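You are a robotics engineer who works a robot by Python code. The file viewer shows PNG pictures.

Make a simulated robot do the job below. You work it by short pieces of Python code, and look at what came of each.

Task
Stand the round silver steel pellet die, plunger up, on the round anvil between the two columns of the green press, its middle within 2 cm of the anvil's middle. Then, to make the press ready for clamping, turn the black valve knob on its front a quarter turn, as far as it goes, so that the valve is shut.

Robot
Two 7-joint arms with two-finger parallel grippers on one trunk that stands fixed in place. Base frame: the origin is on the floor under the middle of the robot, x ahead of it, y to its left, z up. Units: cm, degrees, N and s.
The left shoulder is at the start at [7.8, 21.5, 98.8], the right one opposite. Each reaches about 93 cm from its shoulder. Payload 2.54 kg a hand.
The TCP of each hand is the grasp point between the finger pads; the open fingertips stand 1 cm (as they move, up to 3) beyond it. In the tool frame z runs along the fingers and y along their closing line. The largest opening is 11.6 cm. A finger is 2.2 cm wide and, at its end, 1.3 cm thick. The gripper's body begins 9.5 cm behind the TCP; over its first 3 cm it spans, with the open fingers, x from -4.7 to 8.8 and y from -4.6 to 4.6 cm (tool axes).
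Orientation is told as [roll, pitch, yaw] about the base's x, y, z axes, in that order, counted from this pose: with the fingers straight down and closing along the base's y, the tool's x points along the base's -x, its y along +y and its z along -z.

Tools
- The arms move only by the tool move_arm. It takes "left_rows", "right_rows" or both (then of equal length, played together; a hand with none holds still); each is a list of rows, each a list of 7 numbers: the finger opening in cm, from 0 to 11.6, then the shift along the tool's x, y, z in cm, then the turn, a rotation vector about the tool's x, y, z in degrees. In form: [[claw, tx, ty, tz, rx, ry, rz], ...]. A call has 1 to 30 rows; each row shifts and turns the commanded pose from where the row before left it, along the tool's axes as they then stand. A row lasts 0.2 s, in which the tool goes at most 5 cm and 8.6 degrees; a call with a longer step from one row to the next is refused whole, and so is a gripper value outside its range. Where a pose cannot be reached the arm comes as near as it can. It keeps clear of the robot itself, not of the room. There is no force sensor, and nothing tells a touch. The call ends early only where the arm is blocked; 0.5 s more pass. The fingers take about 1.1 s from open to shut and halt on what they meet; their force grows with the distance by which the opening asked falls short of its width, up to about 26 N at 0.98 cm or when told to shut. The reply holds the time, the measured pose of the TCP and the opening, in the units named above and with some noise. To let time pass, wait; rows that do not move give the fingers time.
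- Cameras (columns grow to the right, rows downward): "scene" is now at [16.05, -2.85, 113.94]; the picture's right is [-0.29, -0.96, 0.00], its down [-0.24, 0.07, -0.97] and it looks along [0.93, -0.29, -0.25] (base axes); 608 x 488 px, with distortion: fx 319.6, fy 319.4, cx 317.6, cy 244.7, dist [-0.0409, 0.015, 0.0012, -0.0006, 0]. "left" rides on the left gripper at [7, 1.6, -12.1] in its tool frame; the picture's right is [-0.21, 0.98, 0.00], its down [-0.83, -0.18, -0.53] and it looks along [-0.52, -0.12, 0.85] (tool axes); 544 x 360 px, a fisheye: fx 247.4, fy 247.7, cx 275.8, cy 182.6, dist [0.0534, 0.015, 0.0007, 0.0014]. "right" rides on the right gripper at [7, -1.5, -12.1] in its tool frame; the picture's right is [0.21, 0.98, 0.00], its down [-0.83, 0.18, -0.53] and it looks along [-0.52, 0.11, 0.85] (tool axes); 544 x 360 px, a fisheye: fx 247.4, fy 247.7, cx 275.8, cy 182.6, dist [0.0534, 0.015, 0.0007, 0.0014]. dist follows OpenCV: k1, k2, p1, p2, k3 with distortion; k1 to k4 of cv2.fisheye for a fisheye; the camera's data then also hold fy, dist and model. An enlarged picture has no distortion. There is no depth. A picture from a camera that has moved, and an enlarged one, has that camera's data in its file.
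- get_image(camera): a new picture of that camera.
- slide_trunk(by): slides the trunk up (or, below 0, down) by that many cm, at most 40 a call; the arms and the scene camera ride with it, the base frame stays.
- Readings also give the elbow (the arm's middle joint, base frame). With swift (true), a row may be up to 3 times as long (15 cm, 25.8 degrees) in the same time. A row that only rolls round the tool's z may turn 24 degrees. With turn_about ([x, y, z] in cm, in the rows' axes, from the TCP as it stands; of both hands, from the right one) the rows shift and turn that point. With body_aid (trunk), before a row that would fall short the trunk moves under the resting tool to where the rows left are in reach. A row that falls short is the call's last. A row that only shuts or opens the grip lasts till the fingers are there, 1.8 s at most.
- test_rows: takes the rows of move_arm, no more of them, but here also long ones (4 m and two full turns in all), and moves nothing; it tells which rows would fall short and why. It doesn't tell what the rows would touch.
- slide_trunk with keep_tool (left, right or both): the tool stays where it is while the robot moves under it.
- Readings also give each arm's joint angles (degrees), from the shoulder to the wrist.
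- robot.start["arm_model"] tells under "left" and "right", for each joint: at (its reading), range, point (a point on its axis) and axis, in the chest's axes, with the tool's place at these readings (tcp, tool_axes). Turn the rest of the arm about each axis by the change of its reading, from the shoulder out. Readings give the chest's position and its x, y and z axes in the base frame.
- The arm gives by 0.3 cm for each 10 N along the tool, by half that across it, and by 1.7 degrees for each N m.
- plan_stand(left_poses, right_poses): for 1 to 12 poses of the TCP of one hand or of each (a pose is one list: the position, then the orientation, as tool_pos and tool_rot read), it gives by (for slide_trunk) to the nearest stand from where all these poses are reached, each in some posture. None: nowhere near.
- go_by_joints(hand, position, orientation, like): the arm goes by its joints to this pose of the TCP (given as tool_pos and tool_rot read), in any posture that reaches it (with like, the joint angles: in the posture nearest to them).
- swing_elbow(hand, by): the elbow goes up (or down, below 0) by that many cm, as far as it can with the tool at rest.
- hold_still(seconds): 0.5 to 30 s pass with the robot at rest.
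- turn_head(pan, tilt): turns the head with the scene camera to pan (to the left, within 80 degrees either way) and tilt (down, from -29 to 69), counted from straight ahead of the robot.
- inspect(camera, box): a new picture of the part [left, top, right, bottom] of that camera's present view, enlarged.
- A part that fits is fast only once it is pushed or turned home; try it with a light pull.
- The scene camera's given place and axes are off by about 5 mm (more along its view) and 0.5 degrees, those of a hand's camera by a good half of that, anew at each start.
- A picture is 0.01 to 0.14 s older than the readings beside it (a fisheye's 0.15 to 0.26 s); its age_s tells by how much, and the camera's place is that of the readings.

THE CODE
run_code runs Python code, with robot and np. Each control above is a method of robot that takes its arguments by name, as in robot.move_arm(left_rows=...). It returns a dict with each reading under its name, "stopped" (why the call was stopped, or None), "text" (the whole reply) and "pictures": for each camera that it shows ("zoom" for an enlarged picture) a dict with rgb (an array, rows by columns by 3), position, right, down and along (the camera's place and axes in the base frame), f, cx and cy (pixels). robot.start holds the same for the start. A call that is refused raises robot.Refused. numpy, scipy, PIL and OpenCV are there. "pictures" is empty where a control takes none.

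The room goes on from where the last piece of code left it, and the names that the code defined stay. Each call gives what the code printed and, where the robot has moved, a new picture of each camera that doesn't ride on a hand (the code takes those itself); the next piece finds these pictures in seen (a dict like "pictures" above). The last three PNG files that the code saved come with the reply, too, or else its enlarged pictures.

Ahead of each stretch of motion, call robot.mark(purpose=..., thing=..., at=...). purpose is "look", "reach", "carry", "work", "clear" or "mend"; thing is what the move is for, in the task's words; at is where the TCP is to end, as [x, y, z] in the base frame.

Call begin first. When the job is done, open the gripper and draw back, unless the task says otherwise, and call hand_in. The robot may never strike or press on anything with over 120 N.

Request:
begin()

```text
The code runs in /workdir/runs/start0.
t: 0.0
left_tool_pos: [45.54, 15.47, 120.87]
left_tool_rot: [0.0, 0.1, 0.0]
left_finger_gap: 11.61
left_joint angles: [156.6, 23.4, -120.4, 67.6, -35.6, 115.2, -140.1]
left_elbow: [21.82, 33.77, 128.53]
right_tool_pos: [42.67, -22.22, 123.18]
right_tool_rot: [0.0, 0.1, 0.2]
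right_finger_gap: 11.6
right_joint angles: [169.4, 23.8, -140.7, 68.9, -27.9, 115.2, -154.1]
right_elbow: [15.29, -34.3, 130.34]
trunk travel left (down, up): [-22.5, 6.4]
chest position: [4.8, -0.07, 98.79]
chest axes: [[1.0, 0.0, 0.0], [0.0, 1.0, 0.0], [0.0, 0.0, 1.0]]
head pan, tilt: [-17.1, 14.4]
at 0 s; pictures: scene
```

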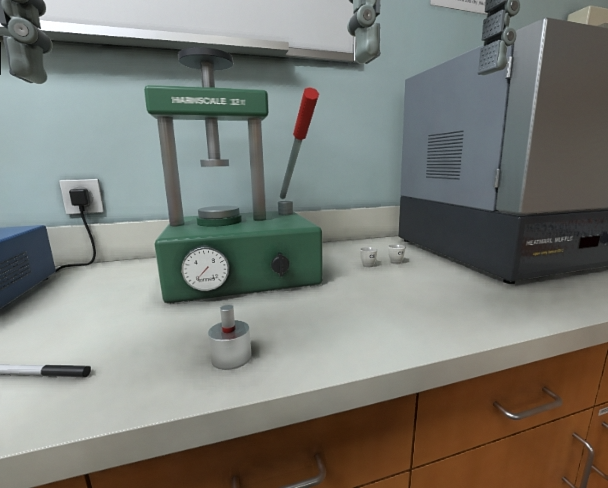

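```python
import json
print({k:(v if k not in('pictures','text') else None) for k,v in robot.start.items()})
print(robot.start['pictures']['scene'].keys())
for k,v in robot.start['pictures']['scene'].items():
    if k!='rgb': print(k,v)
from PIL import Image
S0=robot.start['pictures']['scene']
z1=robot.inspect(camera='scene',box=[140,170,340,330])['pictures']['zoom']
z2=robot.inspect(camera='scene',box=[180,290,280,380])['pictures']['zoom']
L0=robot.get_image(camera='left')['pictures']['left']
R0=robot.get_image(camera='right')['pictures']['right']
Image.fromarray(z1['rgb']).save('z1.png')
Image.fromarray(z2['rgb']).save('z2.png')
Image.fromarray(np.vstack([L0['rgb'],R0['rgb']])).save('h.png')
for p in (z1,z2,L0,R0):
    print({k:v for k,v in p.items() if k!='rgb'}, p['rgb'].shape)
```

```text
{'stopped': None, 'text': None, 't': 0.0, 'left_tool_pos': [45.54, 15.47, 120.87], 'left_tool_rot': [0.0, 0.1, 0.0], 'left_finger_gap': 11.61, 'left_joint angles': [156.6, 23.4, -120.4, 67.6, -35.6, 115.2, -140.1], 'left_elbow': [21.82, 33.77, 128.53], 'right_tool_pos': [42.67, -22.22, 123.18], 'right_tool_rot': [0.0, 0.1, 0.2], 'right_finger_gap': 11.6, 'right_joint angles': [169.4, 23.8, -140.7, 68.9, -27.9, 115.2, -154.1], 'right_elbow': [15.29, -34.3, 130.34], 'trunk travel left (down, up)': [-22.5, 6.4], 'chest position': [4.8, -0.07, 98.79], 'chest axes': [[1.0, 0.0, 0.0], [0.0, 1.0, 0.0], [0.0, 0.0, 1.0]], 'head pan, tilt': [-17.1, 14.4], 'pictures': None, 'arm_model': {'left': {'at': [156.57, 23.37, -120.43, 67.57, -35.6, 115.16, -140.12], 'range': [[-66.0, 170.0], [-23.0, 147.0], [-147.0, 147.0], [2.0, 144.0], [-164.0, 164.0], [-115.0, 115.0], [-172.0, 172.0]], 'point': [[3.0, 15.06, 0.0], [3.0, 21.5, 0.0], [6.83, 25.67, 8.84], [16.98, 33.8, 29.7], [24.75, 28.83, 35.8], [40.81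, 15.41, 45.64], [40.81, 15.41, 40.14]], 'axis': [[0.0, -1.0, 0.0], [-0.9176, 0.0, 0.3976], [-0.365, -0.3967, -0.8423], [0.7112, 0.465, -0.5272], [-0.6946, 0.5802, -0.4253], [0.6412, 0.7673, -0.0004], [0.0001, 0.0004, 1.0]], 'slides': [False, False, False, False, False, False, False], 'tcp': [40.81, 15.4, 22.14], 'tool_axes': [[-1.0, 0.0001, 0.0001], [0.0001, 1.0, -0.0004], [-0.0001, -0.0004, -1.0]]}, 'right': {'at': [169.38, 23.83, -140.66, 68.91, -27.88, 115.16, -154.11], 'range': [[-66.0, 170.0], [-23.0, 147.0], [-147.0, 147.0], [2.0, 144.0], [-164.0, 164.0], [-115.0, 115.0], [-172.0, 172.0]], 'point': [[3.0, -15.06, 0.0], [3.0, -21.5, 0.0], [4.77, -25.74, 9.44], [10.52, -34.48, 31.69], [19.1, -31.34, 37.91], [37.92, -22.2, 47.75], [37.92, -22.19, 42.25]], 'axis': [[0.0, -1.0, 0.0], [0.9829, 0.0, -0.1843], [0.1686, -0.404, 0.8991], [-0.5655, 0.7075, 0.4239], [0.8139, 0.3957, 0.4254], [-0.4376, 0.8992, 0.0008], [-0.0002, 0.0008, -1.0]], 'slides': [False, False, False, False, False, False, False], 'tcp': [37.92, -22.18, 24.25], 'tool_axes': [[-1.0, -0.0011, 0.0002], [-0.0011, 1.0, 0.0008], [-0.0002, 0.0008, -1.0]]}}}
dict_keys(['position', 'right', 'down', 'along', 'f', 'cx', 'cy', 'fy', 'dist', 'model', 'age_s', 'rgb'])
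position [ 16.05  -2.85 113.94]
right [-0.2944 -0.9557  0.    ]
down [-0.2375  0.0732 -0.9686]
along [ 0.9257 -0.2852 -0.2485]
f 319.6
cx 317.6
cy 244.7
fy 319.4
dist [-0.0409  0.015   0.0012 -0.0006  0.    ]
model radial
age_s 0.041
{'position': array([ 16.05,  -2.85, 113.94]), 'right': array([-0.2944, -0.9557,  0.    ]), 'down': array([-0.2375,  0.0732, -0.9686]), 'along': array([ 0.9257, -0.2852, -0.2485]), 'f': 958.9, 'cx': 540.0, 'cy': 227.5, 'age_s': 0.041} (486, 608, 3)
{'position': array([ 16.05,  -2.85, 113.94]), 'right': array([-0.2944, -0.9557,  0.    ]), 'down': array([-0.2375,  0.0732, -0.9686]), 'along': array([ 0.9257, -0.2852, -0.2485]), 'f': 1698.9, 'cx': 773.8, 'cy': -241.2, 'age_s': 0.041} (486, 608, 3)
{'position': array([ 38.53,  17.01, 133.  ]), 'right': array([2.138e-01, 9.769e-01, 3.000e-04]), 'down': array([ 0.826 , -0.181 ,  0.5338]), 'along': array([ 0.5215, -0.1139, -0.8456]), 'f': 247.4, 'cx': 275.8, 'cy': 182.6, 'fy': 247.7, 'dist': array([0.0534, 0.015 , 0.0007, 0.0014]), 'model': 'fisheye', 'age_s': 0.25} (360, 544, 3)
{'position': array([ 35.62, -23.78, 135.12]), 'right': array([-0.2159,  0.9765,  0.0022]), 'down': array([0.8255, 0.1812, 0.5344]), 'along': array([ 0.5214,  0.1172, -0.8452]), 'f': 247.4, 'cx': 275.8, 'cy': 182.6, 'fy': 247.7, 'dist': array([0.0534, 0.015 , 0.0007, 0.0014]), 'model': 'fisheye', 'age_s': 0.165} (360, 544, 3)
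at 0 s; pictures: z1.png, z2.png, h.png
```

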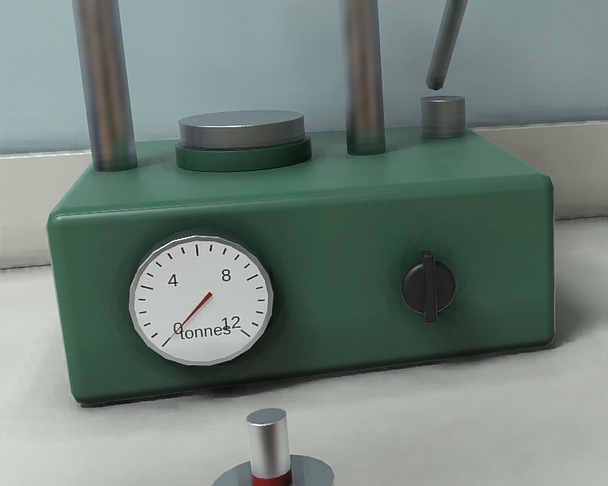

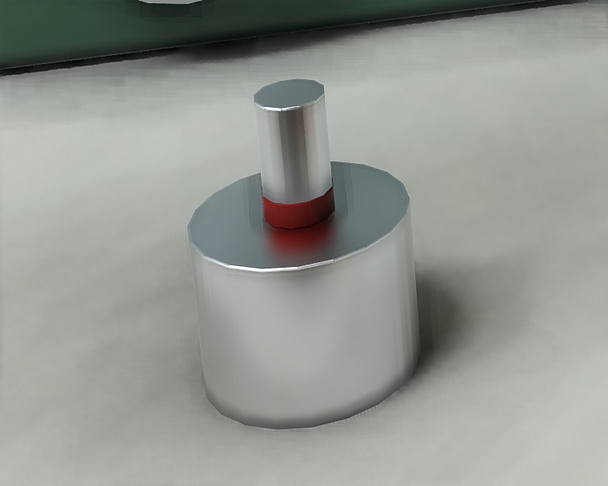

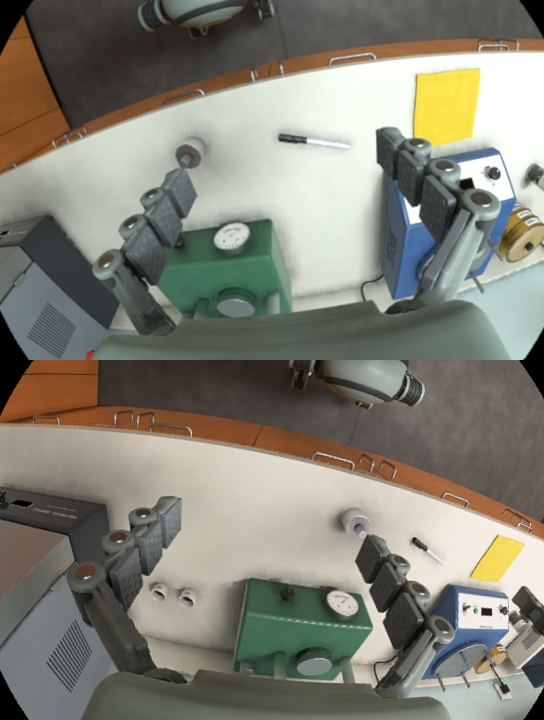

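```python
import cv2
from scipy.spatial.transform import Rotation as Rot
def ray(p,u,v):
    fx=p['f']; fy=p.get('fy',fx)
    K=np.array([[fx,0,p['cx']],[0,fy,p['cy']],[0,0,1.]])
    pt=np.array([[[u,v]]],float)
    m=p.get('model')
    if m=='fisheye': x,y=cv2.fisheye.undistortPoints(pt,K,np.array(p['dist'],float))[0,0]
    elif m=='radial': x,y=cv2.undistortPoints(pt,K,np.array(p['dist'],float))[0,0]
    else: x,y=(u-p['cx'])/fx,(v-p['cy'])/fy
    d=x*np.array(p['right'])+y*np.array(p['down'])+np.array(p['along'])
    return np.array(p['position'],float),d/np.linalg.norm(d)
def proj(p,P):
    P=np.atleast_2d(np.array(P,float))-p['position']
    c=np.stack([P@p['right'],P@p['down'],P@p['along']],1)
    fx=p['f']; fy=p.get('fy',fx)
    K=np.array([[fx,0,p['cx']],[0,fy,p['cy']],[0,0,1.]])
    m=p.get('model')
    if m=='fisheye': return cv2.fisheye.projectPoints(c[None],np.zeros(3),np.zeros(3),K,np.array(p['dist'],float))[0][0]
    if m=='radial': return cv2.projectPoints(c,np.zeros(3),np.zeros(3),K,np.array(p['dist'],float))[0][:,0]
    return np.stack([c[:,0]/c[:,2]*fx+p['cx'],c[:,1]/c[:,2]*fy+p['cy']],1)
def tri(*obs):
    A=np.zeros((3,3));b=np.zeros(3);rs=[]
    for p,u,v in obs:
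        o,d=ray(p,u,v);M=np.eye(3)-np.outer(d,d);A+=M;b+=M@o;rs.append((o,M))
    X=np.linalg.solve(A,b)
    return X.round(2),[round(float(np.linalg.norm(M@(X-o))),2) for o,M in rs]
def onz(p,u,v,z):
    o,d=ray(p,u,v);return (o+d*(z-o[2])/d[2]).round(2)
def onx(p,u,v,x):
    o,d=ray(p,u,v);return (o+d*(x-o[0])/d[0]).round(2)
zl=robot.inspect(camera='left',box=[140,120,320,330])['pictures']['zoom']
zr=robot.inspect(camera='right',box=[225,130,405,330])['pictures']['zoom']
z3=robot.inspect(camera='scene',box=[120,30,340,250])['pictures']['zoom']
Image.fromarray(zl['rgb']).save('z1.png')
Image.fromarray(zr['rgb']).save('z2.png')
Image.fromarray(z3['rgb']).save('z3.png')
for p in (zl,zr,z3):
    print({k:v for k,v in p.items() if k!='rgb'}, p['rgb'].shape)
```

```text
{'position': array([ 38.53,  17.01, 133.  ]), 'right': array([2.138e-01, 9.769e-01, 3.000e-04]), 'down': array([ 0.826 , -0.181 ,  0.5338]), 'along': array([ 0.5215, -0.1139, -0.8456]), 'f': 539.7, 'cx': 398.6, 'cy': 151.6, 'age_s': 0.25} (544, 544, 3)
{'position': array([ 35.62, -23.78, 135.12]), 'right': array([-0.2159,  0.9765,  0.0022]), 'down': array([0.8255, 0.1812, 0.5344]), 'along': array([ 0.5214,  0.1172, -0.8452]), 'f': 571.0, 'cx': 157.3, 'cy': 132.8, 'age_s': 0.165} (544, 544, 3)
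{'position': array([ 16.05,  -2.85, 113.94]), 'right': array([-0.2944, -0.9557,  0.    ]), 'down': array([-0.2375,  0.0732, -0.9686]), 'along': array([ 0.9257, -0.2852, -0.2485]), 'f': 687.7, 'cx': 497.2, 'cy': 474.9, 'age_s': 0.041} (486, 608, 3)
at 0 s; pictures: z1.png, z2.png, z3.png
```

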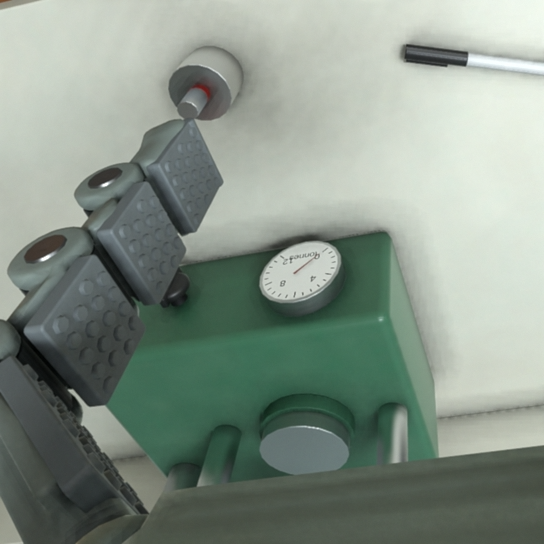

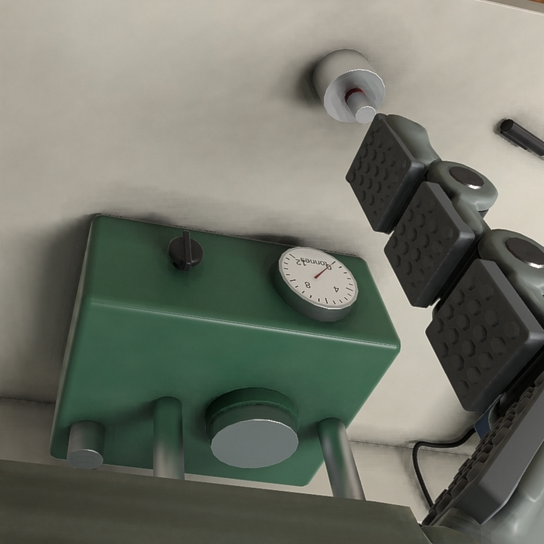

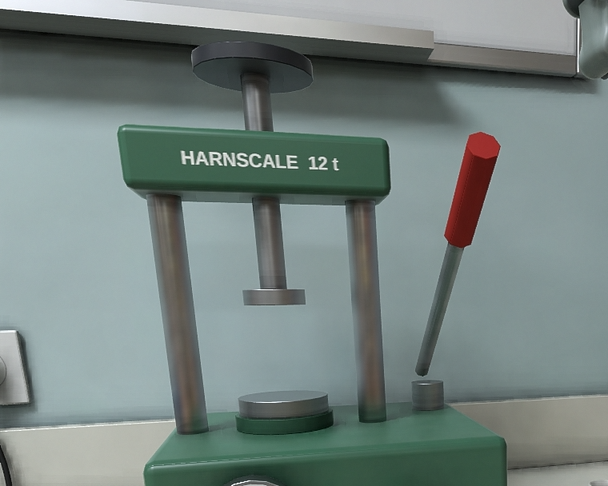

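```python
print('plunger top',tri((z2,289,93),(zl,188,110),(zr,365.5,114)))
print('anvil top',tri((z1,241,119),(zl,305,449),(zr,254,443)))
print('gauge hub',tri((z1,209,296),(zl,296,273),(zr,316,278)))
print('base top front left',tri((z1,51,215),(zl,385,320),(zr,398,349)))
print('base bottom front left',tri((z1,79,405),(zl,388,234)))
print('base top front right',tri((z1,550,178),(zr,91,299)))
print('base bottom front right',tri((z1,553,346),(zr,95,215)))
print('knob ridge top',tri((z1,429,253),(zr,187,265)))
print('knob ridge bottom',tri((z1,432,321),(zr,186,231)))
print('pump top',tri((z1,443,98),(zr,85,459)))
print('col L foot',tri((z1,115,166),(zl,392,411),(zr,331,426)))
print('col R foot',tri((z1,366,151),(zl,225,434),(zr,167,405)))
zk=robot.inspect(camera='scene',box=[255,240,305,290])['pictures']['zoom']
zkr=robot.inspect(camera='right',box=[265,210,315,260])['pictures']['zoom']
zdr=robot.inspect(camera='right',box=[330,138,380,188])['pictures']['zoom']
Image.fromarray(zk['rgb']).save('z1.png')
Image.fromarray(zkr['rgb']).save('z2.png')
Image.fromarray(zdr['rgb']).save('z3.png')
```

```text
plunger top (array([54.08, -2.82, 96.55]), [0.07, 0.15, 0.13])
anvil top (array([ 87.09,  -2.69, 104.51]), [0.15, 0.09, 0.07])
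gauge hub (array([72.2 , -0.1 , 96.37]), [0.09, 0.07, 0.1])
base top front left (array([ 74.93,   7.95, 101.08]), [0.18, 0.11, 0.09])
base bottom front left (array([75.28,  7.92, 89.25]), [0.12, 0.12])
base top front right (array([ 73.53, -21.14, 101.79]), [0.1, 0.1])
base bottom front right (array([ 74.64, -21.72,  89.84]), [0.12, 0.12])
knob ridge top (array([ 71.8 , -12.95,  97.9 ]), [0.0, 0.0])
knob ridge bottom (array([ 71.55, -12.93,  93.62]), [0.03, 0.03])
pump top (array([ 92.97, -18.31, 104.77]), [0.01, 0.01])
col L foot (array([ 87.04,   5.88, 101.72]), [0.18, 0.16, 0.06])
col R foot (array([ 86.84, -11.38, 101.93]), [0.23, 0.21, 0.03])
at 0 s; pictures: z1.png, z2.png, z3.png
```

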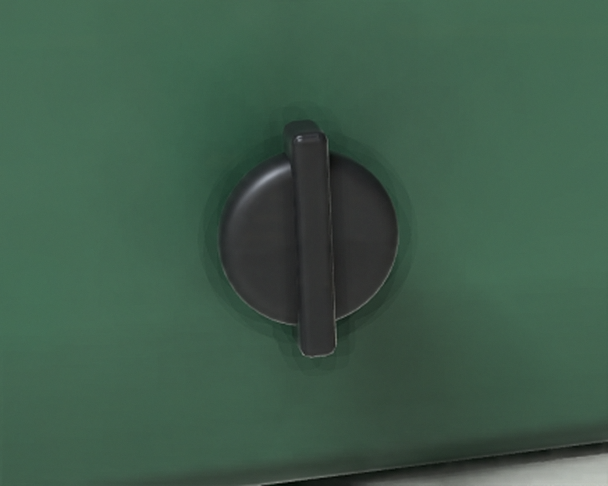

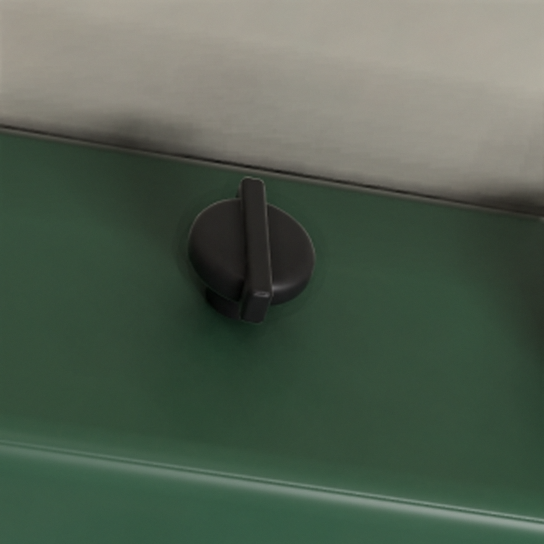

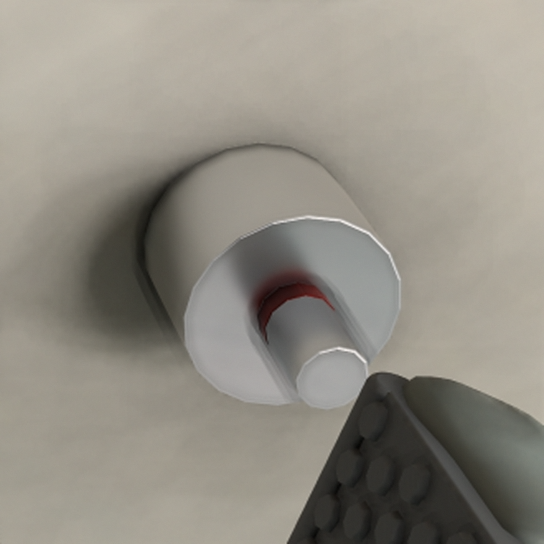

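```python
from scipy.optimize import least_squares
def circfit(obs,x0):
    def res(x):
        r=[]
        for p,pts in obs:
            for u,v in pts:
                o,d=ray(p,u,v);P=o+d*(x[2]-o[2])/d[2]
                r.append((np.hypot(P[0]-x[0],P[1]-x[1])-x[3]))
        return r
    s=least_squares(res,x0);return s.x.round(2),np.round(s.fun,2)
print('die top',circfit([(z2,[(188,231),(204,256),(264,271),(335,261),(395,229),(410,200),(389,172),(348,161),(230,183),(199,206)]),(zdr,[(308,217),(360,228),(401,288),(393,330),(284,404),(230,398),(186,347),(192,290),(240,240)])],[54,-3,93.5,2.7]))
print('pl top',tri((z2,289,93),(zdr,332,378),(zl,188,110)))
for z in (88.8,89.2,89.6):
    print(z,[onz(z2,u,v,z) for u,v in [(206,393),(240,422),(290,429),(350,417),(400,392),(420,362)]])
print('anvil',[onz(z1,u,v,104.5) for u,v in [(178,122),(303,115),(241,127),(241,111)]])
print('ram',[onx(z3,u,v,x) for u,v,x in [(243,303,87),(305,303,87),(274,305,84.5),(274,290,84.5)]])
print('beam',[onx(z3,u,v,x) for u,v,x in [(128,188,83),(388,196,83),(120,126,83),(388,139,83)]])
print('lever',[onx(z3,u,v,x) for u,v,x in [(422,374,92.9),(484,145,85),(484,145,80),(484,145,75)]])
print('ridge top front',tri((zk,311,137),(zkr,261,294)))
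print('ridge top back',tri((zk,302,122),(zkr,252,320)))
print('ridge bottom front',tri((zk,320,355),(zkr,253,179)))
print('disc l',tri((zk,220,240),(zkr,314,262)), 'disc r',tri((zk,398,232),(zkr,189,245)))
print('columns', [onx(z3,u,v,87) for u,v in [(173,410),(204,410),(357,400),(384,400)]])
print('table edge',[onz(S0,u,v,89.3) for u,v in [(0,459),(300,391),(600,320)]])
print('pen',onz(S0,90,371,89.9), 'crucibles',onz(S0,369,263,89.5),onz(S0,397,260,89.5),'furnace',onz(S0,507,283,89.5),onz(S0,400,240,89.5),onz(S0,607,272,89.5))
```

```text
die top (array([54.37, -2.8 , 93.38,  2.54]), array([-0.01,  0.03,  0.07,  0.06,  0.04,  0.05,  0.07,  0.07, -0.01,
       -0.03, -0.05, -0.03,  0.  ,  0.01, -0.03, -0.  , -0.06, -0.06,
       -0.11]))
pl top (array([54.11, -2.82, 96.55]), [0.06, 0.16, 0.18])
88.8 [array([54.6 , -0.31, 88.8 ]), array([53.18, -1.1 , 88.8 ]), array([52.56, -2.22, 88.8 ]), array([52.61, -3.59, 88.8 ]), array([53.25, -4.81, 88.8 ]), array([54.36, -5.4 , 88.8 ])]
89.2 [array([53.98, -0.35, 89.2 ]), array([52.59, -1.13, 89.2 ]), array([51.98, -2.23, 89.2 ]), array([52.03, -3.58, 89.2 ]), array([52.66, -4.78, 89.2 ]), array([53.75, -5.36, 89.2 ])]
89.6 [array([53.37, -0.39, 89.6 ]), array([52.  , -1.15, 89.6 ]), array([51.4 , -2.24, 89.6 ]), array([51.45, -3.57, 89.6 ]), array([52.07, -4.75, 89.6 ]), array([53.14, -5.32, 89.6 ])]
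anvil [array([ 86.75,   1.64, 104.5 ]), array([ 87.89,  -6.88, 104.5 ]), array([ 83.  ,  -2.52, 104.5 ]), array([ 91.55,  -2.57, 104.5 ])]
ram [array([ 87.  ,   0.38, 113.53]), array([ 87.  ,  -5.27, 113.52]), array([ 84.5 ,  -2.41, 113.36]), array([ 84.5 ,  -2.52, 114.69])]
beam [array([ 83.  ,   8.32, 122.75]), array([ 83.  , -13.07, 122.98]), array([ 83.  ,   8.34, 127.41]), array([ 83.  , -13.26, 127.76])]
lever [array([ 92.9 , -17.67, 105.7 ]), array([ 85.  , -22.77, 128.2 ]), array([ 80.  , -21.32, 127.16]), array([ 75.  , -19.88, 126.13])]
ridge top front (array([ 71.62, -12.89,  97.81]), [0.03, 0.03])
ridge top back (array([ 72.53, -12.89,  97.85]), [0.03, 0.03])
ridge bottom front (array([ 71.63, -12.91,  93.47]), [0.06, 0.06])
disc l (array([ 72.16, -11.19,  95.76]), [0.02, 0.02]) disc r (array([ 72.38, -14.6 ,  95.58]), [0.11, 0.11])
columns [array([ 87.  ,   7.49, 103.69]), array([ 87.  ,   4.77, 103.56]), array([ 87.  ,  -9.75, 103.91]), array([ 87.  , -12.49, 103.79])]
table edge [array([44.72, 17.06, 89.3 ]), array([45.56, -9.89, 89.3 ]), array([ 46.83, -60.87,  89.3 ])]
pen [55.37 13.64 89.9 ] crucibles [ 85.56 -37.81  89.5 ] [ 85.73 -45.92  89.5 ] furnace [ 64.15 -59.69  89.5 ] [105.1  -58.54  89.5 ] [ 62.48 -88.67  89.5 ]
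at 0 s; pictures: none, as the robot has not moved
```

```python
zf=robot.inspect(camera='scene',box=[330,0,530,90])['pictures']['zoom']
zf2=robot.inspect(camera='right',box=[60,110,480,330])['pictures']['zoom']
Image.fromarray(zf['rgb']).save('z1.png')
Image.fromarray(zf2['rgb']).save('z2.png')
R_down=np.diag([-1.,1,-1])
def rpy2R(r): return Rot.from_euler('xyz',r,degrees=True).as_matrix()@R_down
def R2rpy(R): return Rot.from_matrix(R@R_down.T).as_euler('xyz',degrees=True)
def Rfwd(pitch,yaw,roll=0):
    R=np.array([[0,0,1.],[0,-1,0],[1,0,0]])
    return Rot.from_euler('z',yaw,degrees=True).as_matrix()@Rot.from_euler('y',pitch,degrees=True).as_matrix()@R@Rot.from_euler('z',roll,degrees=True).as_matrix()
AM=robot.start['arm_model']
def fk(q,hand='right',chest=np.array([4.8,-0.07,98.79])):
    m=AM[hand];R=np.eye(3);t=np.zeros(3);pts=[]
    for i in range(7):
        p=np.array(m['point'][i]);a=np.array(m['axis'][i]);a=a/np.linalg.norm(a)
        pts.append(R@p+t+chest)
        Ri=Rot.from_rotvec(a*np.radians(q[i]-m['at'][i])).as_matrix()
        t=R@(p-Ri@p)+t;R=R@Ri
    return R@np.array(m['tcp'])+t+chest,R@np.array(m['tool_axes']).T,np.array(pts)
def ik(P,R,q0,hand='right',elbow_z=None,chest=np.array([4.8,-0.07,98.79])):
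    rg=np.array(AM[hand]['range'])
    def res(q):
        p,r,pts=fk(q,hand,chest)
        e=list(p-P)+list(Rot.from_matrix(r@R.T).as_rotvec()*30)
        if elbow_z is not None: e.append(0.2*(pts[3][2]-elbow_z))
        return e+list(0.0005*(q-q0))
    s=least_squares(res,np.clip(q0,rg[:,0]+.1,rg[:,1]-.1),bounds=(rg[:,0],rg[:,1]))
    return s.x,np.linalg.norm(s.fun[:6])
q0=np.array(AM['right']['at'])
for name,P,R in [('pre',[46,-4.5,95],Rfwd(25,12)),('die',[53.5,-2.8,91.5],Rfwd(25,12)),('anv',[86.3,-2.7,107.5],Rfwd(25,0)),('knob',[71,-12.9,95.65],Rfwd(8,0)),('knob90',[71,-12.9,95.65],Rot.from_euler('x',90,degrees=True).as_matrix()@Rfwd(8,0))]:
    for ez in (125,112,100,88):
        q,e=ik(np.array(P),R,np.array([90,60,-90,100,0,30,0.]),elbow_z=ez)
        print(name,ez,q.round(0),round(e,2),fk(q)[2][3].round(1),R2rpy(R).round(1))
def rows_to(P0,R0,P1,R1,g,n):
    rows=[];rv=Rot.from_matrix(R0.T@R1).as_rotvec();Pp,Rp=np.array(P0,float),R0
    for i in range(1,n+1):
        s=i/n;P=np.array(P0)*(1-s)+np.array(P1)*s;R=R0@Rot.from_rotvec(rv*s).as_matrix()
        rows.append([g]+list(Rp.T@(P-Pp))+list(Rot.from_matrix(Rp.T@R).as_rotvec(degrees=True)));Pp,Rp=P,R
    return [[float(x) for x in r] for r in rows]
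t=robot.test_rows(right_rows=rows_to([42.67,-22.22,123.18],rpy2R([0,.1,.2]),[46,-4.5,96],Rfwd(25,12),9,24))
print(t['text'])
t=robot.test_rows(right_rows=rows_to([42.67,-22.22,123.18],rpy2R([0,.1,.2]),[46,-4.5,96],Rfwd(25,-12),9,24))
print(t['text'])
```

```text
pre 125 [ 146.   26. -120.  144.   54.  -68.  -61.] 2.41 [ 26.4 -35.6 125. ] [   0.   65. -168.]
pre 112 [117.  35. -94. 144.  49. -90. -78.] 2.41 [ 34.6 -39.8 112. ] [   0.   65. -168.]
pre 100 [  91.   32.  -72.  144.   41. -106.  -94.] 2.41 [ 38.4 -38.6 100. ] [   0.   65. -168.]
pre 88 [  72.   25.  -57.  144.   30. -115. -110.] 2.43 [ 39. -35.  90.] [   0.   65. -168.]
die 125 [ 144.   19. -134.  137.   37.  -61.  -50.] 0.0 [ 28.9 -31.5 125. ] [   0.   65. -168.]
die 112 [ 117.   34. -110.  137.   36.  -78.  -75.] 0.0 [ 34.9 -39.5 112. ] [   0.   65. -168.]
die 100 [ 92.  37. -86. 137.  30. -90. -93.] 0.0 [ 37. -41. 100.] [   0.   65. -168.]
die 88 [  68.   31.  -64.  137.   21.  -99. -112.] 0.0 [ 36.7 -38.3  88. ] [   0.   65. -168.]
anv 125 [ 132.   -3. -147.   56.  -78.   32.   65.] 0.16 [ 34.9 -18.6 120.9] [  0.  65. 180.]
anv 112 [ 113.    9. -100.   55. -120.   55.   59.] 0.0 [ 40.1 -25.3 112. ] [  0.  65. 180.]
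anv 100 [  90.    3.  -49.   55. -158.   71.   39.] 0.0 [ 42.8 -21.8 100. ] [  0.  65. 180.]
anv 88 [  86.    1.  -42.   57. -164.   72.   35.] 0.5 [ 42.8 -21.   98.1] [  0.  65. 180.]
knob 125 [ 136.   21. -147.  114.   17.  -60.  -45.] 0.14 [ 32.  -33.4 121.2] [  0.  82. 180.]
knob 112 [ 119.   37. -125.  114.   14.  -66.  -68.] 0.0 [ 33.8 -41.1 112. ] [  0.  82. 180.]
knob 100 [ 93.  44. -93. 114.   9. -70. -91.] 0.0 [ 34.5 -44.3 100. ] [  0.  82. 180.]
knob 88 [  66.   39.  -61.  114.    3.  -73. -113.] 0.0 [ 34.1 -42.1  88. ] [  0.  82. 180.]
knob90 125 [ 131.   28. -147.  115.   -3.  -62.   49.] 0.27 [ 32.7 -37.1 118. ] [-90.   0.  98.]
knob90 112 [ 120.   38. -133.  115.   -5.  -61.   34.] 0.0 [ 32.9 -42.1 112. ] [-90.   0.  98.]
knob90 100 [  94.   48. -100.  115.   -5.  -59.    9.] 0.0 [ 32.6 -46.4 100. ] [-90.   0.  98.]
knob90 88 [ 64.  45. -64. 115.  -5. -57. -17.] 0.0 [ 31.5 -45.1  88. ] [-90.   0.  98.]
right hand would fall short: row 20, 21, 22, 23, 24 (row 20: joint 4 at its end (1 is at the shoulder); short by 1.2 cm and 6.0 degrees; the last pose is in reach with the trunk moved by -10.0 cm; with body_aid the robot looks for a place from which the rows are in reach)
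right hand would fall short: row 7, 8, 9, 10, 11, 12, 13, 14, 15, 16, 17, 18, 19, 20, 21, 22, 23, 24 (row 7: joint 6, 7 at its end (1 is at the shoulder); short by 0.5 cm and 3.0 degrees; another posture of the arm reaches the last pose; with body_aid the robot looks for a place from which the rows are in reach)
at 0 s; pictures: scene, z1.png, z2.png
```

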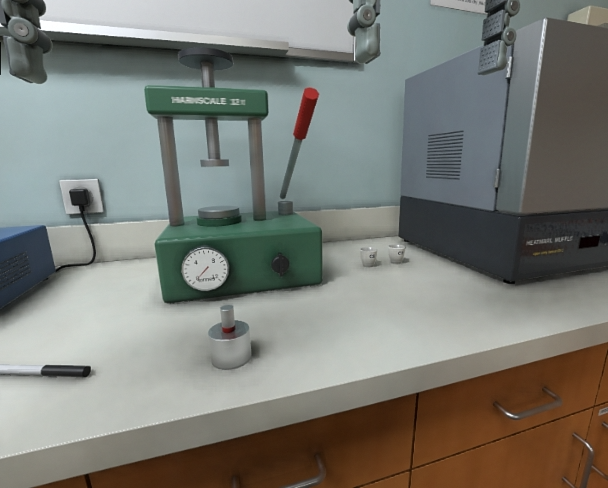

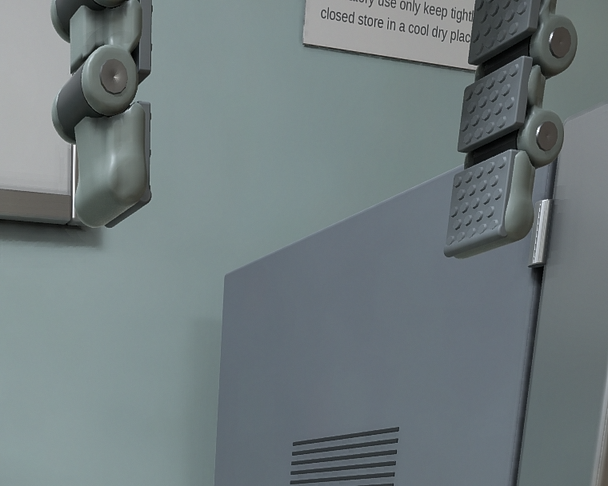

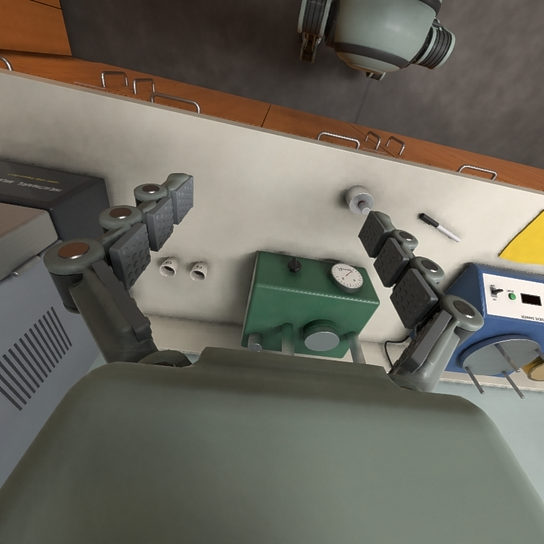

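```python
Pt=np.array([42.67,-22.22,123.18]);Rt=rpy2R([0,.1,.2])
def on_tool_y(p,u,v,y,Pt,Rt):
    o,d=ray(p,u,v);o=Rt.T@(o-Pt);d=Rt.T@d
    return (o+d*(y-o[1])/d[1]).round(2)
print('scene right finger pad',[on_tool_y(zf,u,v,-5.8,Pt,Rt) for u,v in [(446,252),(504,237),(509,151),(455,171)]])
print('hand cam, +y finger tip pad',[on_tool_y(zr,u,v,5.8,Pt,Rt) for u,v in [(378,115),(346,180),(376,231),(413,160)]])
print('hand cam, +y 2nd pad',[on_tool_y(zr,u,v,5.8,Pt,Rt) for u,v in [(424,182),(384,249),(415,307),(464,232)]])
for pitch in (20,25,30):
  for yaw in (10,20,30,40):
    R=Rfwd(pitch,yaw);D=np.array([54.3,-2.8,91.4])
    out=[]
    for P in (D-7*R[:,2]+[0,0,2],D-1*R[:,2]):
        q,e=ik(P,R,np.array([120,40,-110,130,30,-70,-70.]),elbow_z=112);out.append((q.round(0),round(e,1)))
    print(pitch,yaw,out)
```

```text
scene right finger pad [array([-1.27, -5.8 ,  0.49]), array([ 1.05, -5.8 ,  0.65]), array([ 0.83, -5.8 , -1.74]), array([-1.28, -5.8 , -1.87])]
hand cam, +y finger tip pad [array([0.83, 5.8 , 1.02]), array([-1.36,  5.8 ,  1.01]), array([-1.15,  5.8 , -1.33]), array([ 0.97,  5.8 , -1.24])]
hand cam, +y 2nd pad [array([ 0.89,  5.8 , -1.97]), array([-1.17,  5.8 , -1.94]), array([-1.08,  5.8 , -3.76]), array([ 1.04,  5.8 , -3.73])]
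20 10 [(array([116.,  33., -98., 144.,  41., -93., -74.]), np.float64(1.5)), (array([ 117.,   32., -112.,  139.,   29.,  -83.,  -69.]), np.float64(0.0))]
20 20 [(array([ 121.,   45., -104.,  144.,   39.,  -71.,  -84.]), np.float64(2.8)), (array([ 120.,   39., -117.,  140.,   23.,  -68.,  -74.]), np.float64(0.0))]
20 30 [(array([ 131.,   56., -118.,  144.,   37.,  -48.,  -91.]), np.float64(2.2)), (array([ 124.,   46., -123.,  140.,   19.,  -51.,  -78.]), np.float64(0.0))]
20 40 [(array([ 142.,   62., -134.,  144.,   32.,  -30.,  -95.]), np.float64(0.1)), (array([ 128.,   51., -129.,  137.,   14.,  -33.,  -81.]), np.float64(0.0))]
25 10 [(array([117.,  36., -95., 144.,  48., -90., -78.]), np.float64(0.2)), (array([ 117.,   33., -109.,  137.,   37.,  -81.,  -74.]), np.float64(0.0))]
25 20 [(array([ 122.,   46., -101.,  144.,   48.,  -71.,  -88.]), np.float64(1.2)), (array([ 120.,   40., -113.,  139.,   33.,  -66.,  -80.]), np.float64(0.0))]
25 30 [(array([ 131.,   56., -113.,  144.,   48.,  -51.,  -98.]), np.float64(0.7)), (array([ 124.,   47., -119.,  138.,   31.,  -50.,  -87.]), np.float64(0.0))]
25 40 [(array([ 141.,   62., -127.,  142.,   51.,  -32., -110.]), np.float64(0.0)), (array([ 127.,   51., -125.,  135.,   32.,  -33.,  -95.]), np.float64(0.0))]
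30 10 [(array([117.,  37., -91., 141.,  55., -89., -83.]), np.float64(0.0)), (array([ 117.,   34., -105.,  135.,   45.,  -79.,  -79.]), np.float64(0.0))]
30 20 [(array([122.,  47., -97., 143.,  55., -72., -92.]), np.float64(0.0)), (array([ 120.,   41., -110.,  136.,   43.,  -65.,  -86.]), np.float64(0.0))]
30 30 [(array([ 129.,   55., -108.,  142.,   58.,  -54., -104.]), np.float64(0.0)), (array([ 123.,   47., -115.,  136.,   43.,  -50.,  -95.]), np.float64(0.0))]
30 40 [(array([ 138.,   60., -119.,  139.,   67.,  -37., -122.]), np.float64(0.0)), (array([ 127.,   51., -120.,  133.,   48.,  -35., -108.]), np.float64(0.0))]
at 0 s; pictures: none, as the robot has not moved
```

```python
from scipy.interpolate import CubicSpline
from scipy.spatial.transform import Slerp
cmd={'P':np.array([42.67,-22.22,123.18]),'R':rpy2R([0,.1,.2]),'g':11.6}
def poses_to_rows(poses,start=None):
    st=start or cmd
    Pp,Rp=st['P'],st['R'];rows=[]
    for g,P,R in poses:
        rows.append([float(g)]+[float(x) for x in Rp.T@(P-Pp)]+[float(x) for x in Rot.from_matrix(Rp.T@R).as_rotvec(degrees=True)]);Pp,Rp=P,R
    return rows
def ease(n,a=0.2):
    t=(np.arange(n)+.5)/n
    v=np.minimum(1,np.minimum(t,1-t)/a+0.15)
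    return np.cumsum(v)/v.sum()
def bez(C,s):
    C=[np.array(c,float) for c in C]
    while len(C)>1: C=[(1-s)*a+s*b for a,b in zip(C[:-1],C[1:])]
    return C[0]
def path(ctrl,R1,g1,n,start=None,a=0.2,gspan=(0,1)):
    st=start or cmd
    rv=Rot.from_matrix(st['R'].T@R1).as_rotvec()
    out=[]
    for s in ease(n,a):
        sg=np.clip((s-gspan[0])/(gspan[1]-gspan[0]),0,1)
        out.append((st['g']+(g1-st['g'])*sg,bez([st['P']]+list(ctrl),s),st['R']@Rot.from_rotvec(rv*s).as_matrix()))
    return out
def stats(rows):
    r=np.array(rows);return len(r),np.linalg.norm(r[:,1:4],axis=1).max().round(2),np.linalg.norm(r[:,4:],axis=1).max().round(2)
def show(r):
    for k in ('stopped','t','right_tool_pos','right_tool_rot','right_finger_gap','right_joint angles','right_elbow','chest position'): print(k,r.get(k))
def go(poses,**kw):
    rows=poses_to_rows(poses)
    r=robot.move_arm(right_rows=rows,**kw)
    cmd['g'],cmd['P'],cmd['R']=poses[-1]
    show(r)
    print('cmd',cmd['P'].round(2),'err',(np.array(r['right_tool_pos'])-cmd['P']).round(2),Rot.from_matrix(rpy2R(r['right_tool_rot'])@cmd['R'].T).as_rotvec(degrees=True).round(2))
    return r
Rg=Rfwd(25,12)
D=np.array([54.25,-2.8,91.5])
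Ppre=D-6.5*Rg[:,2]+np.array([0,0,3.0])
ps=path([[50,-16,112],Ppre],Rg,7.6,25,a=0.15,gspan=(0.5,1))
rows=poses_to_rows(ps);print(Ppre,stats(rows))
t=robot.test_rows(right_rows=rows);print(t['text']);print({k:v for k,v in t.items() if k not in('text','pictures')})
q=q0.copy()
for g,P,R in ps[::3]:
    q,e=ik(P,R,q);print(P.round(1),q.round(0),round(e,2),fk(q)[2][3].round(0),fk(q)[2][5].round(0))
```

```text
[48.48773188 -4.0248079  97.2470187 ] (25, np.float64(1.65), np.float64(7.63))
every row is in reach
{'stopped': None, 'every row is in reach': ''}
[ 42.9 -22.1 122.9] [ 169.   24. -141.   69.  -27.  115. -152.] 0.0 [ 15. -35. 130.] [ 43. -23. 146.]
[ 44.3 -20.7 120.5] [ 170.   27. -145.   73.  -19.  106. -137.] 0.0 [ 15. -36. 130.] [ 44. -25. 144.]
[ 45.8 -18.7 117.3] [ 170.   35. -144.   83.  -17.   92. -115.] 0.0 [ 15. -40. 128.] [ 44. -28. 139.]
[ 47.  -16.5 114. ] [ 170.   45. -140.   96.  -22.   75.  -90.] 0.0 [ 14. -45. 124.] [ 42. -29. 133.]
[ 47.9 -14.2 110.5] [ 170.   53. -138.  110.  -33.   57.  -62.] 0.0 [ 13. -49. 120.] [ 39. -28. 127.]
[ 48.5 -11.6 106.9] [ 170.   57. -138.  125.  -55.   40.  -23.] 0.0 [ 13. -50. 118.] [ 35. -25. 121.]
[ 48.7  -8.8 103.2] [ 164.   54. -134.  137.  -98.   36.   39.] 0.0 [ 15. -49. 119.] [ 32. -20. 115.]
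[48.7 -5.8 99.4] [ 150.   43. -122.  144. -125.   56.   93.] 0.0 [ 22. -44. 121.] [ 29. -13. 110.]
[48.5 -4.  97.2] [ 144.   32. -118.  144. -128.   69.  114.] 0.0 [ 27. -39. 123.] [ 28.  -8. 107.]
at 0 s; pictures: scene
```

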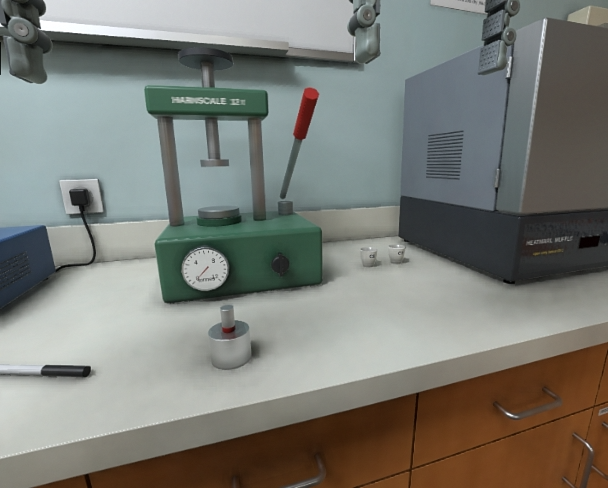

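```python
for ez in (120,112,104):
    qa,e=ik(Ppre,Rg,np.array([125,35,-110,140,45,-75,-75.]),elbow_z=ez)
    print('target',qa.round(0),e)
    for s in np.linspace(0,1,11):
        q=q0+(qa-q0)*s;P,R,pts=fk(q)
        a=Ppre-cmd['P'];u=np.clip((P-cmd['P'])@a/(a@a),0,1)
        print(round(s,1),P.round(0),R[:,2].round(2),'wr',pts[5].round(0),'el',pts[3].round(0),'off',np.linalg.norm(P-cmd['P']-u*a).round(0))
q=qa
for name,P,R in [('die',[53.,-3,92],Rg),('lift',[60,-3,108],Rg),('anv',[86.,-2.7,108],Rfwd(25,8)),('knob',[69.5,-12.9,95.9],Rfwd(8,0)),('knob90',[69.5,-12.9,95.65],Rot.from_euler('x',90,degrees=True).as_matrix()@Rfwd(8,0))]:
    q,e=ik(np.array(P),R,q,elbow_z=110);print(name,q.round(0),round(e,2),fk(q)[2][3].round(0))
```

```text
target [ 137.   35. -112.  144.   51.  -74.  -71.] 6.39250838088696e-06
0.0 [ 43. -22. 123.] [-0.  0. -1.] wr [ 43. -22. 147.] el [ 15. -35. 130.] off 0.0
0.1 [ 47. -14. 119.] [ 0.08  0.24 -0.97] wr [ 45. -19. 142.] el [ 17. -35. 130.] off 5.0
0.2 [ 49.  -5. 116.] [ 0.12  0.48 -0.87] wr [ 46. -17. 137.] el [ 19. -36. 129.] off 10.0
0.3 [ 49.   2. 115.] [ 0.14  0.69 -0.71] wr [ 46. -14. 132.] el [ 20. -36. 128.] off 16.0
0.4 [ 50.   8. 115.] [ 0.19  0.83 -0.52] wr [ 45. -12. 127.] el [ 22. -37. 127.] off 20.0
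0.5 [ 50.  11. 115.] [ 0.29  0.89 -0.35] wr [ 43. -10. 123.] el [ 23. -37. 126.] off 22.0
0.6 [ 51.  12. 114.] [ 0.43  0.87 -0.23] wr [ 41.  -9. 119.] el [ 24. -38. 125.] off 23.0
0.7 [ 52.  11. 111.] [ 0.59  0.78 -0.19] wr [ 38.  -8. 115.] el [ 26. -38. 124.] off 20.0
0.8 [ 52.   7. 107.] [ 0.74  0.63 -0.24] wr [ 35.  -8. 112.] el [ 27. -39. 123.] off 15.0
0.9 [ 51.   2. 102.] [ 0.84  0.43 -0.33] wr [ 31.  -8. 110.] el [ 28. -39. 121.] off 8.0
1.0 [48. -4. 97.] [ 0.89  0.19 -0.42] wr [ 28.  -8. 107.] el [ 29. -40. 120.] off 0.0
target [118.  38. -94. 144.  48. -87. -81.] 2.2998927537038867e-05
0.0 [ 43. -22. 123.] [-0.  0. -1.] wr [ 43. -22. 147.] el [ 15. -35. 130.] off 0.0
0.1 [ 47. -13. 118.] [ 0.08  0.26 -0.96] wr [ 46. -19. 141.] el [ 18. -35. 129.] off 6.0
0.2 [ 49.  -4. 116.] [ 0.1   0.53 -0.84] wr [ 47. -16. 135.] el [ 20. -36. 128.] off 11.0
0.3 [ 50.   4. 115.] [ 0.12  0.75 -0.65] wr [ 47. -13. 130.] el [ 23. -37. 127.] off 17.0
0.4 [ 50.  10. 115.] [ 0.16  0.89 -0.43] wr [ 46. -11. 125.] el [ 25. -37. 125.] off 22.0
0.5 [ 51.  13. 115.] [ 0.27  0.93 -0.24] wr [ 44.  -9. 121.] el [ 27. -38. 123.] off 25.0
0.6 [ 52.  13. 114.] [ 0.43  0.9  -0.12] wr [ 42.  -8. 117.] el [ 29. -39. 121.] off 24.0
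0.7 [ 53.  12. 112.] [ 0.61  0.79 -0.09] wr [ 39.  -7. 114.] el [ 30. -40. 119.] off 22.0
0.8 [ 53.   8. 107.] [ 0.76  0.63 -0.17] wr [ 35.  -7. 111.] el [ 31. -40. 117.] off 16.0
0.9 [ 51.   3. 102.] [ 0.86  0.43 -0.29] wr [ 31.  -7. 109.] el [ 32. -41. 114.] off 9.0
1.0 [48. -4. 97.] [ 0.89  0.19 -0.42] wr [ 28.  -8. 107.] el [ 33. -42. 112.] off 0.0
target [100.  37. -78. 144.  44. -97. -91.] 4.18942400897951e-05
0.0 [ 43. -22. 123.] [-0.  0. -1.] wr [ 43. -22. 147.] el [ 15. -35. 130.] off 0.0
0.1 [ 48. -12. 118.] [ 0.07  0.27 -0.96] wr [ 46. -18. 140.] el [ 19. -35. 129.] off 6.0
0.2 [ 50.  -2. 115.] [ 0.08  0.55 -0.83] wr [ 48. -15. 134.] el [ 22. -36. 127.] off 12.0
0.3 [ 50.   7. 114.] [ 0.08  0.78 -0.62] wr [ 48. -11. 128.] el [ 25. -36. 125.] off 19.0
0.4 [ 50.  13. 115.] [ 0.13  0.92 -0.37] wr [ 47.  -9. 123.] el [ 28. -37. 123.] off 24.0
0.5 [ 51.  16. 115.] [ 0.25  0.96 -0.15] wr [ 45.  -7. 119.] el [ 30. -38. 120.] off 27.0
0.6 [ 52.  16. 115.] [ 0.42  0.91 -0.02] wr [ 42.  -6. 115.] el [ 32. -38. 117.] off 26.0
0.7 [ 53.  13. 112.] [ 0.61  0.79 -0.01] wr [ 38.  -5. 112.] el [ 34. -39. 114.] off 23.0
0.8 [ 53.   9. 108.] [ 0.77  0.63 -0.11] wr [ 35.  -6. 110.] el [ 35. -40. 111.] off 17.0
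0.9 [ 52.   3. 102.] [ 0.87  0.42 -0.26] wr [ 31.  -7. 109.] el [ 36. -41. 107.] off 9.0
1.0 [48. -4. 97.] [ 0.89  0.19 -0.42] wr [ 28.  -8. 107.] el [ 36. -41. 104.] off 0.0
die [ 113.   36. -105.  138.   36.  -81.  -78.] 0.0 [ 35. -40. 110.]
lift [ 111.   36.  -79.  117.   55.  -81. -108.] 0.0 [ 35. -40. 110.]
anv [ 109.   14.  -91.   58.   60.  -53. -131.] 0.0 [ 40. -28. 110.]
knob [ 116.   40. -119.  117.   14.  -69.  -72.] 0.0 [ 34. -43. 110.]
knob90 [ 117.   42. -128.  118.   -5.  -62.   29.] 0.0 [ 32. -44. 110.]
at 0 s; pictures: none, as the robot has not moved
```

```python
for yaw,ez in ((35,118),(42,118),(42,124),(50,120)):
    Rg=Rfwd(25,yaw);Ppre=D-8*Rg[:,2]+np.array([0,0,2.0])
    qa,e=ik(Ppre,Rg,np.array([135,55,-125,140,45,-35,-100.]),elbow_z=ez)
    print('yaw',yaw,'target',Ppre.round(1),qa.round(0),round(e,2))
    for s in np.linspace(0,1,11)[1:]:
        q=q0+(qa-q0)*s;P,R,pts=fk(q)
        a=Ppre-cmd['P'];u=np.clip((P-cmd['P'])@a/(a@a),0,1)
        print(round(s,1),P.round(0),R[:,2].round(2),'wr',pts[5].round(0),'el',pts[3].round(0),'off',np.linalg.norm(P-cmd['P']-u*a).round(0))
```

```text
yaw 35 target [48.3 -7.  96.9] [ 154.   53. -139.  144.   44.  -32.  -92.] 0.51
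0.1 [ 46. -17. 119.] [ 0.05  0.21 -0.98] wr [ 44. -22. 142.] el [ 16. -36. 130.] off 3.0
0.2 [ 47. -12. 116.] [ 0.07  0.42 -0.91] wr [ 45. -22. 138.] el [ 17. -38. 129.] off 6.0
0.3 [ 48.  -7. 115.] [ 0.1   0.61 -0.79] wr [ 46. -22. 133.] el [ 17. -39. 128.] off 9.0
0.4 [ 48.  -3. 114.] [ 0.14  0.76 -0.64] wr [ 45. -21. 129.] el [ 18. -41. 126.] off 12.0
0.5 [ 49.  -1. 113.] [ 0.2   0.85 -0.49] wr [ 44. -21. 124.] el [ 18. -42. 125.] off 14.0
0.6 [ 50.   0. 112.] [ 0.31  0.88 -0.36] wr [ 43. -20. 120.] el [ 18. -44. 124.] off 14.0
0.7 [ 51.   0. 110.] [ 0.43  0.86 -0.28] wr [ 41. -20. 116.] el [ 19. -45. 122.] off 13.0
0.8 [ 51.  -1. 107.] [ 0.56  0.78 -0.27] wr [ 38. -20. 113.] el [ 19. -46. 121.] off 11.0
0.9 [ 51.  -4. 102.] [ 0.67  0.67 -0.32] wr [ 35. -19. 110.] el [ 19. -48. 120.] off 6.0
1.0 [49. -7. 97.] [ 0.74  0.52 -0.43] wr [ 31. -19. 107.] el [ 19. -49. 118.] off 0.0
yaw 42 target [48.9 -7.7 96.9] [ 159.   55. -147.  142.   45.  -20. -101.] 0.03
0.1 [ 45. -18. 119.] [ 0.04  0.2  -0.98] wr [ 44. -23. 142.] el [ 16. -36. 130.] off 2.0
0.2 [ 47. -14. 116.] [ 0.05  0.4  -0.91] wr [ 45. -23. 138.] el [ 16. -38. 129.] off 5.0
0.3 [ 47.  -9. 115.] [ 0.07  0.59 -0.8 ] wr [ 46. -23. 133.] el [ 16. -40. 127.] off 7.0
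0.4 [ 48.  -6. 113.] [ 0.11  0.74 -0.66] wr [ 45. -23. 129.] el [ 17. -41. 126.] off 10.0
0.5 [ 49.  -4. 113.] [ 0.17  0.84 -0.51] wr [ 45. -23. 125.] el [ 17. -43. 125.] off 11.0
0.6 [ 50.  -2. 111.] [ 0.27  0.88 -0.38] wr [ 43. -23. 120.] el [ 17. -45. 124.] off 12.0
0.7 [ 50.  -2. 109.] [ 0.38  0.87 -0.3 ] wr [ 41. -23. 116.] el [ 17. -46. 122.] off 11.0
0.8 [ 51.  -3. 106.] [ 0.51  0.82 -0.27] wr [ 39. -23. 113.] el [ 17. -47. 121.] off 9.0
0.9 [ 51.  -5. 102.] [ 0.61  0.73 -0.32] wr [ 36. -22. 110.] el [ 17. -49. 119.] off 5.0
1.0 [49. -8. 97.] [ 0.67  0.61 -0.42] wr [ 33. -22. 107.] el [ 17. -50. 118.] off 0.0
yaw 42 target [48.9 -7.7 96.9] [ 159.   54. -147.  141.   44.  -20.  -98.] 0.44
0.1 [ 45. -18. 119.] [ 0.04  0.2  -0.98] wr [ 44. -23. 142.] el [ 16. -36. 130.] off 2.0
0.2 [ 47. -14. 116.] [ 0.06  0.4  -0.92] wr [ 45. -23. 138.] el [ 16. -38. 129.] off 5.0
0.3 [ 47.  -9. 114.] [ 0.08  0.58 -0.81] wr [ 46. -23. 134.] el [ 16. -40. 128.] off 7.0
0.4 [ 48.  -6. 113.] [ 0.11  0.73 -0.67] wr [ 45. -23. 129.] el [ 17. -41. 127.] off 10.0
0.5 [ 49.  -3. 112.] [ 0.17  0.83 -0.53] wr [ 45. -23. 125.] el [ 17. -43. 125.] off 11.0
0.6 [ 50.  -2. 111.] [ 0.27  0.88 -0.4 ] wr [ 43. -23. 121.] el [ 17. -44. 124.] off 12.0
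0.7 [ 50.  -2. 109.] [ 0.38  0.87 -0.32] wr [ 41. -22. 117.] el [ 17. -45. 123.] off 11.0
0.8 [ 51.  -3. 106.] [ 0.5   0.81 -0.29] wr [ 39. -22. 113.] el [ 17. -47. 121.] off 9.0
0.9 [ 51.  -5. 102.] [ 0.61  0.72 -0.33] wr [ 36. -22. 110.] el [ 17. -48. 120.] off 6.0
1.0 [49. -7. 97.] [ 0.68  0.6  -0.43] wr [ 33. -21. 107.] el [ 17. -49. 118.] off 0.0
yaw 50 target [49.6 -8.4 96.9] [ 157.   59. -147.  136.   79.  -12. -142.] 0.33
0.1 [ 44. -17. 120.] [-0.    0.25 -0.97] wr [ 44. -23. 142.] el [ 16. -37. 129.] off 3.0
0.2 [ 45. -12. 118.] [-0.02  0.5  -0.86] wr [ 46. -24. 138.] el [ 16. -39. 128.] off 6.0
0.3 [ 46.  -8. 117.] [-0.03  0.72 -0.7 ] wr [ 46. -25. 134.] el [ 17. -40. 127.] off 10.0
0.4 [ 46.  -5. 118.] [ 0.    0.87 -0.49] wr [ 46. -25. 129.] el [ 17. -42. 126.] off 13.0
0.5 [ 48.  -3. 118.] [ 0.09  0.95 -0.29] wr [ 46. -26. 125.] el [ 17. -44. 124.] off 15.0
0.6 [ 50.  -3. 117.] [ 0.21  0.97 -0.14] wr [ 45. -26. 121.] el [ 17. -46. 122.] off 15.0
0.7 [ 52.  -4. 115.] [ 0.37  0.93 -0.07] wr [ 43. -25. 117.] el [ 17. -47. 121.] off 14.0
0.8 [ 53.  -5. 111.] [ 0.51  0.86 -0.11] wr [ 41. -25. 113.] el [ 17. -49. 119.] off 11.0
0.9 [ 53.  -7. 104.] [ 0.59  0.77 -0.24] wr [ 39. -25. 110.] el [ 17. -50. 117.] off 7.0
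1.0 [50. -8. 97.] [ 0.58  0.69 -0.43] wr [ 36. -24. 107.] el [ 17. -51. 115.] off 0.0
at 0 s; pictures: none, as the robot has not moved
```

```python
Rg=Rfwd(25,38);Ppre=D-7.5*Rg[:,2]+np.array([0,0,2.2])
qa,e=ik(Ppre,Rg,np.array([135,55,-125,140,45,-35,-100.]),elbow_z=114);print(Ppre,qa.round(0),e)
robot.mark(purpose='reach',thing='pellet die',at=[float(x) for x in Ppre])
r=robot.go_by_joints(hand='right',position=[float(x) for x in Ppre],orientation=[float(x) for x in R2rpy(Rg)],like=[float(x) for x in qa])
show(r);cmd['P'],cmd['R']=Ppre,Rg
R1=robot.get_image(camera='right')['pictures']['right']
L1=robot.get_image(camera='left')['pictures']['left']
Image.fromarray(R1['rgb']).resize((1088,720),Image.LANCZOS).save('z1.png')
Image.fromarray(L1['rgb']).resize((1088,720),Image.LANCZOS).save('z2.png')
```

```text
[48.89364788 -6.98484092 96.86963696] [ 146.   59. -131.  143.   49.  -33. -104.] 2.64816711766473e-05
stopped None
t 3.9
right_tool_pos [48.9, -6.97, 96.88]
right_tool_rot [-0.3, 65.1, -141.9]
right_finger_gap 11.6
right_joint angles [144.6, 60.3, -129.8, 143.2, 49.2, -33.4, -105.2]
right_elbow [19.83, -51.16, 113.56]
chest position [4.83, -0.12, 98.96]
at 4 s; pictures: scene, z1.png, z2.png
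```

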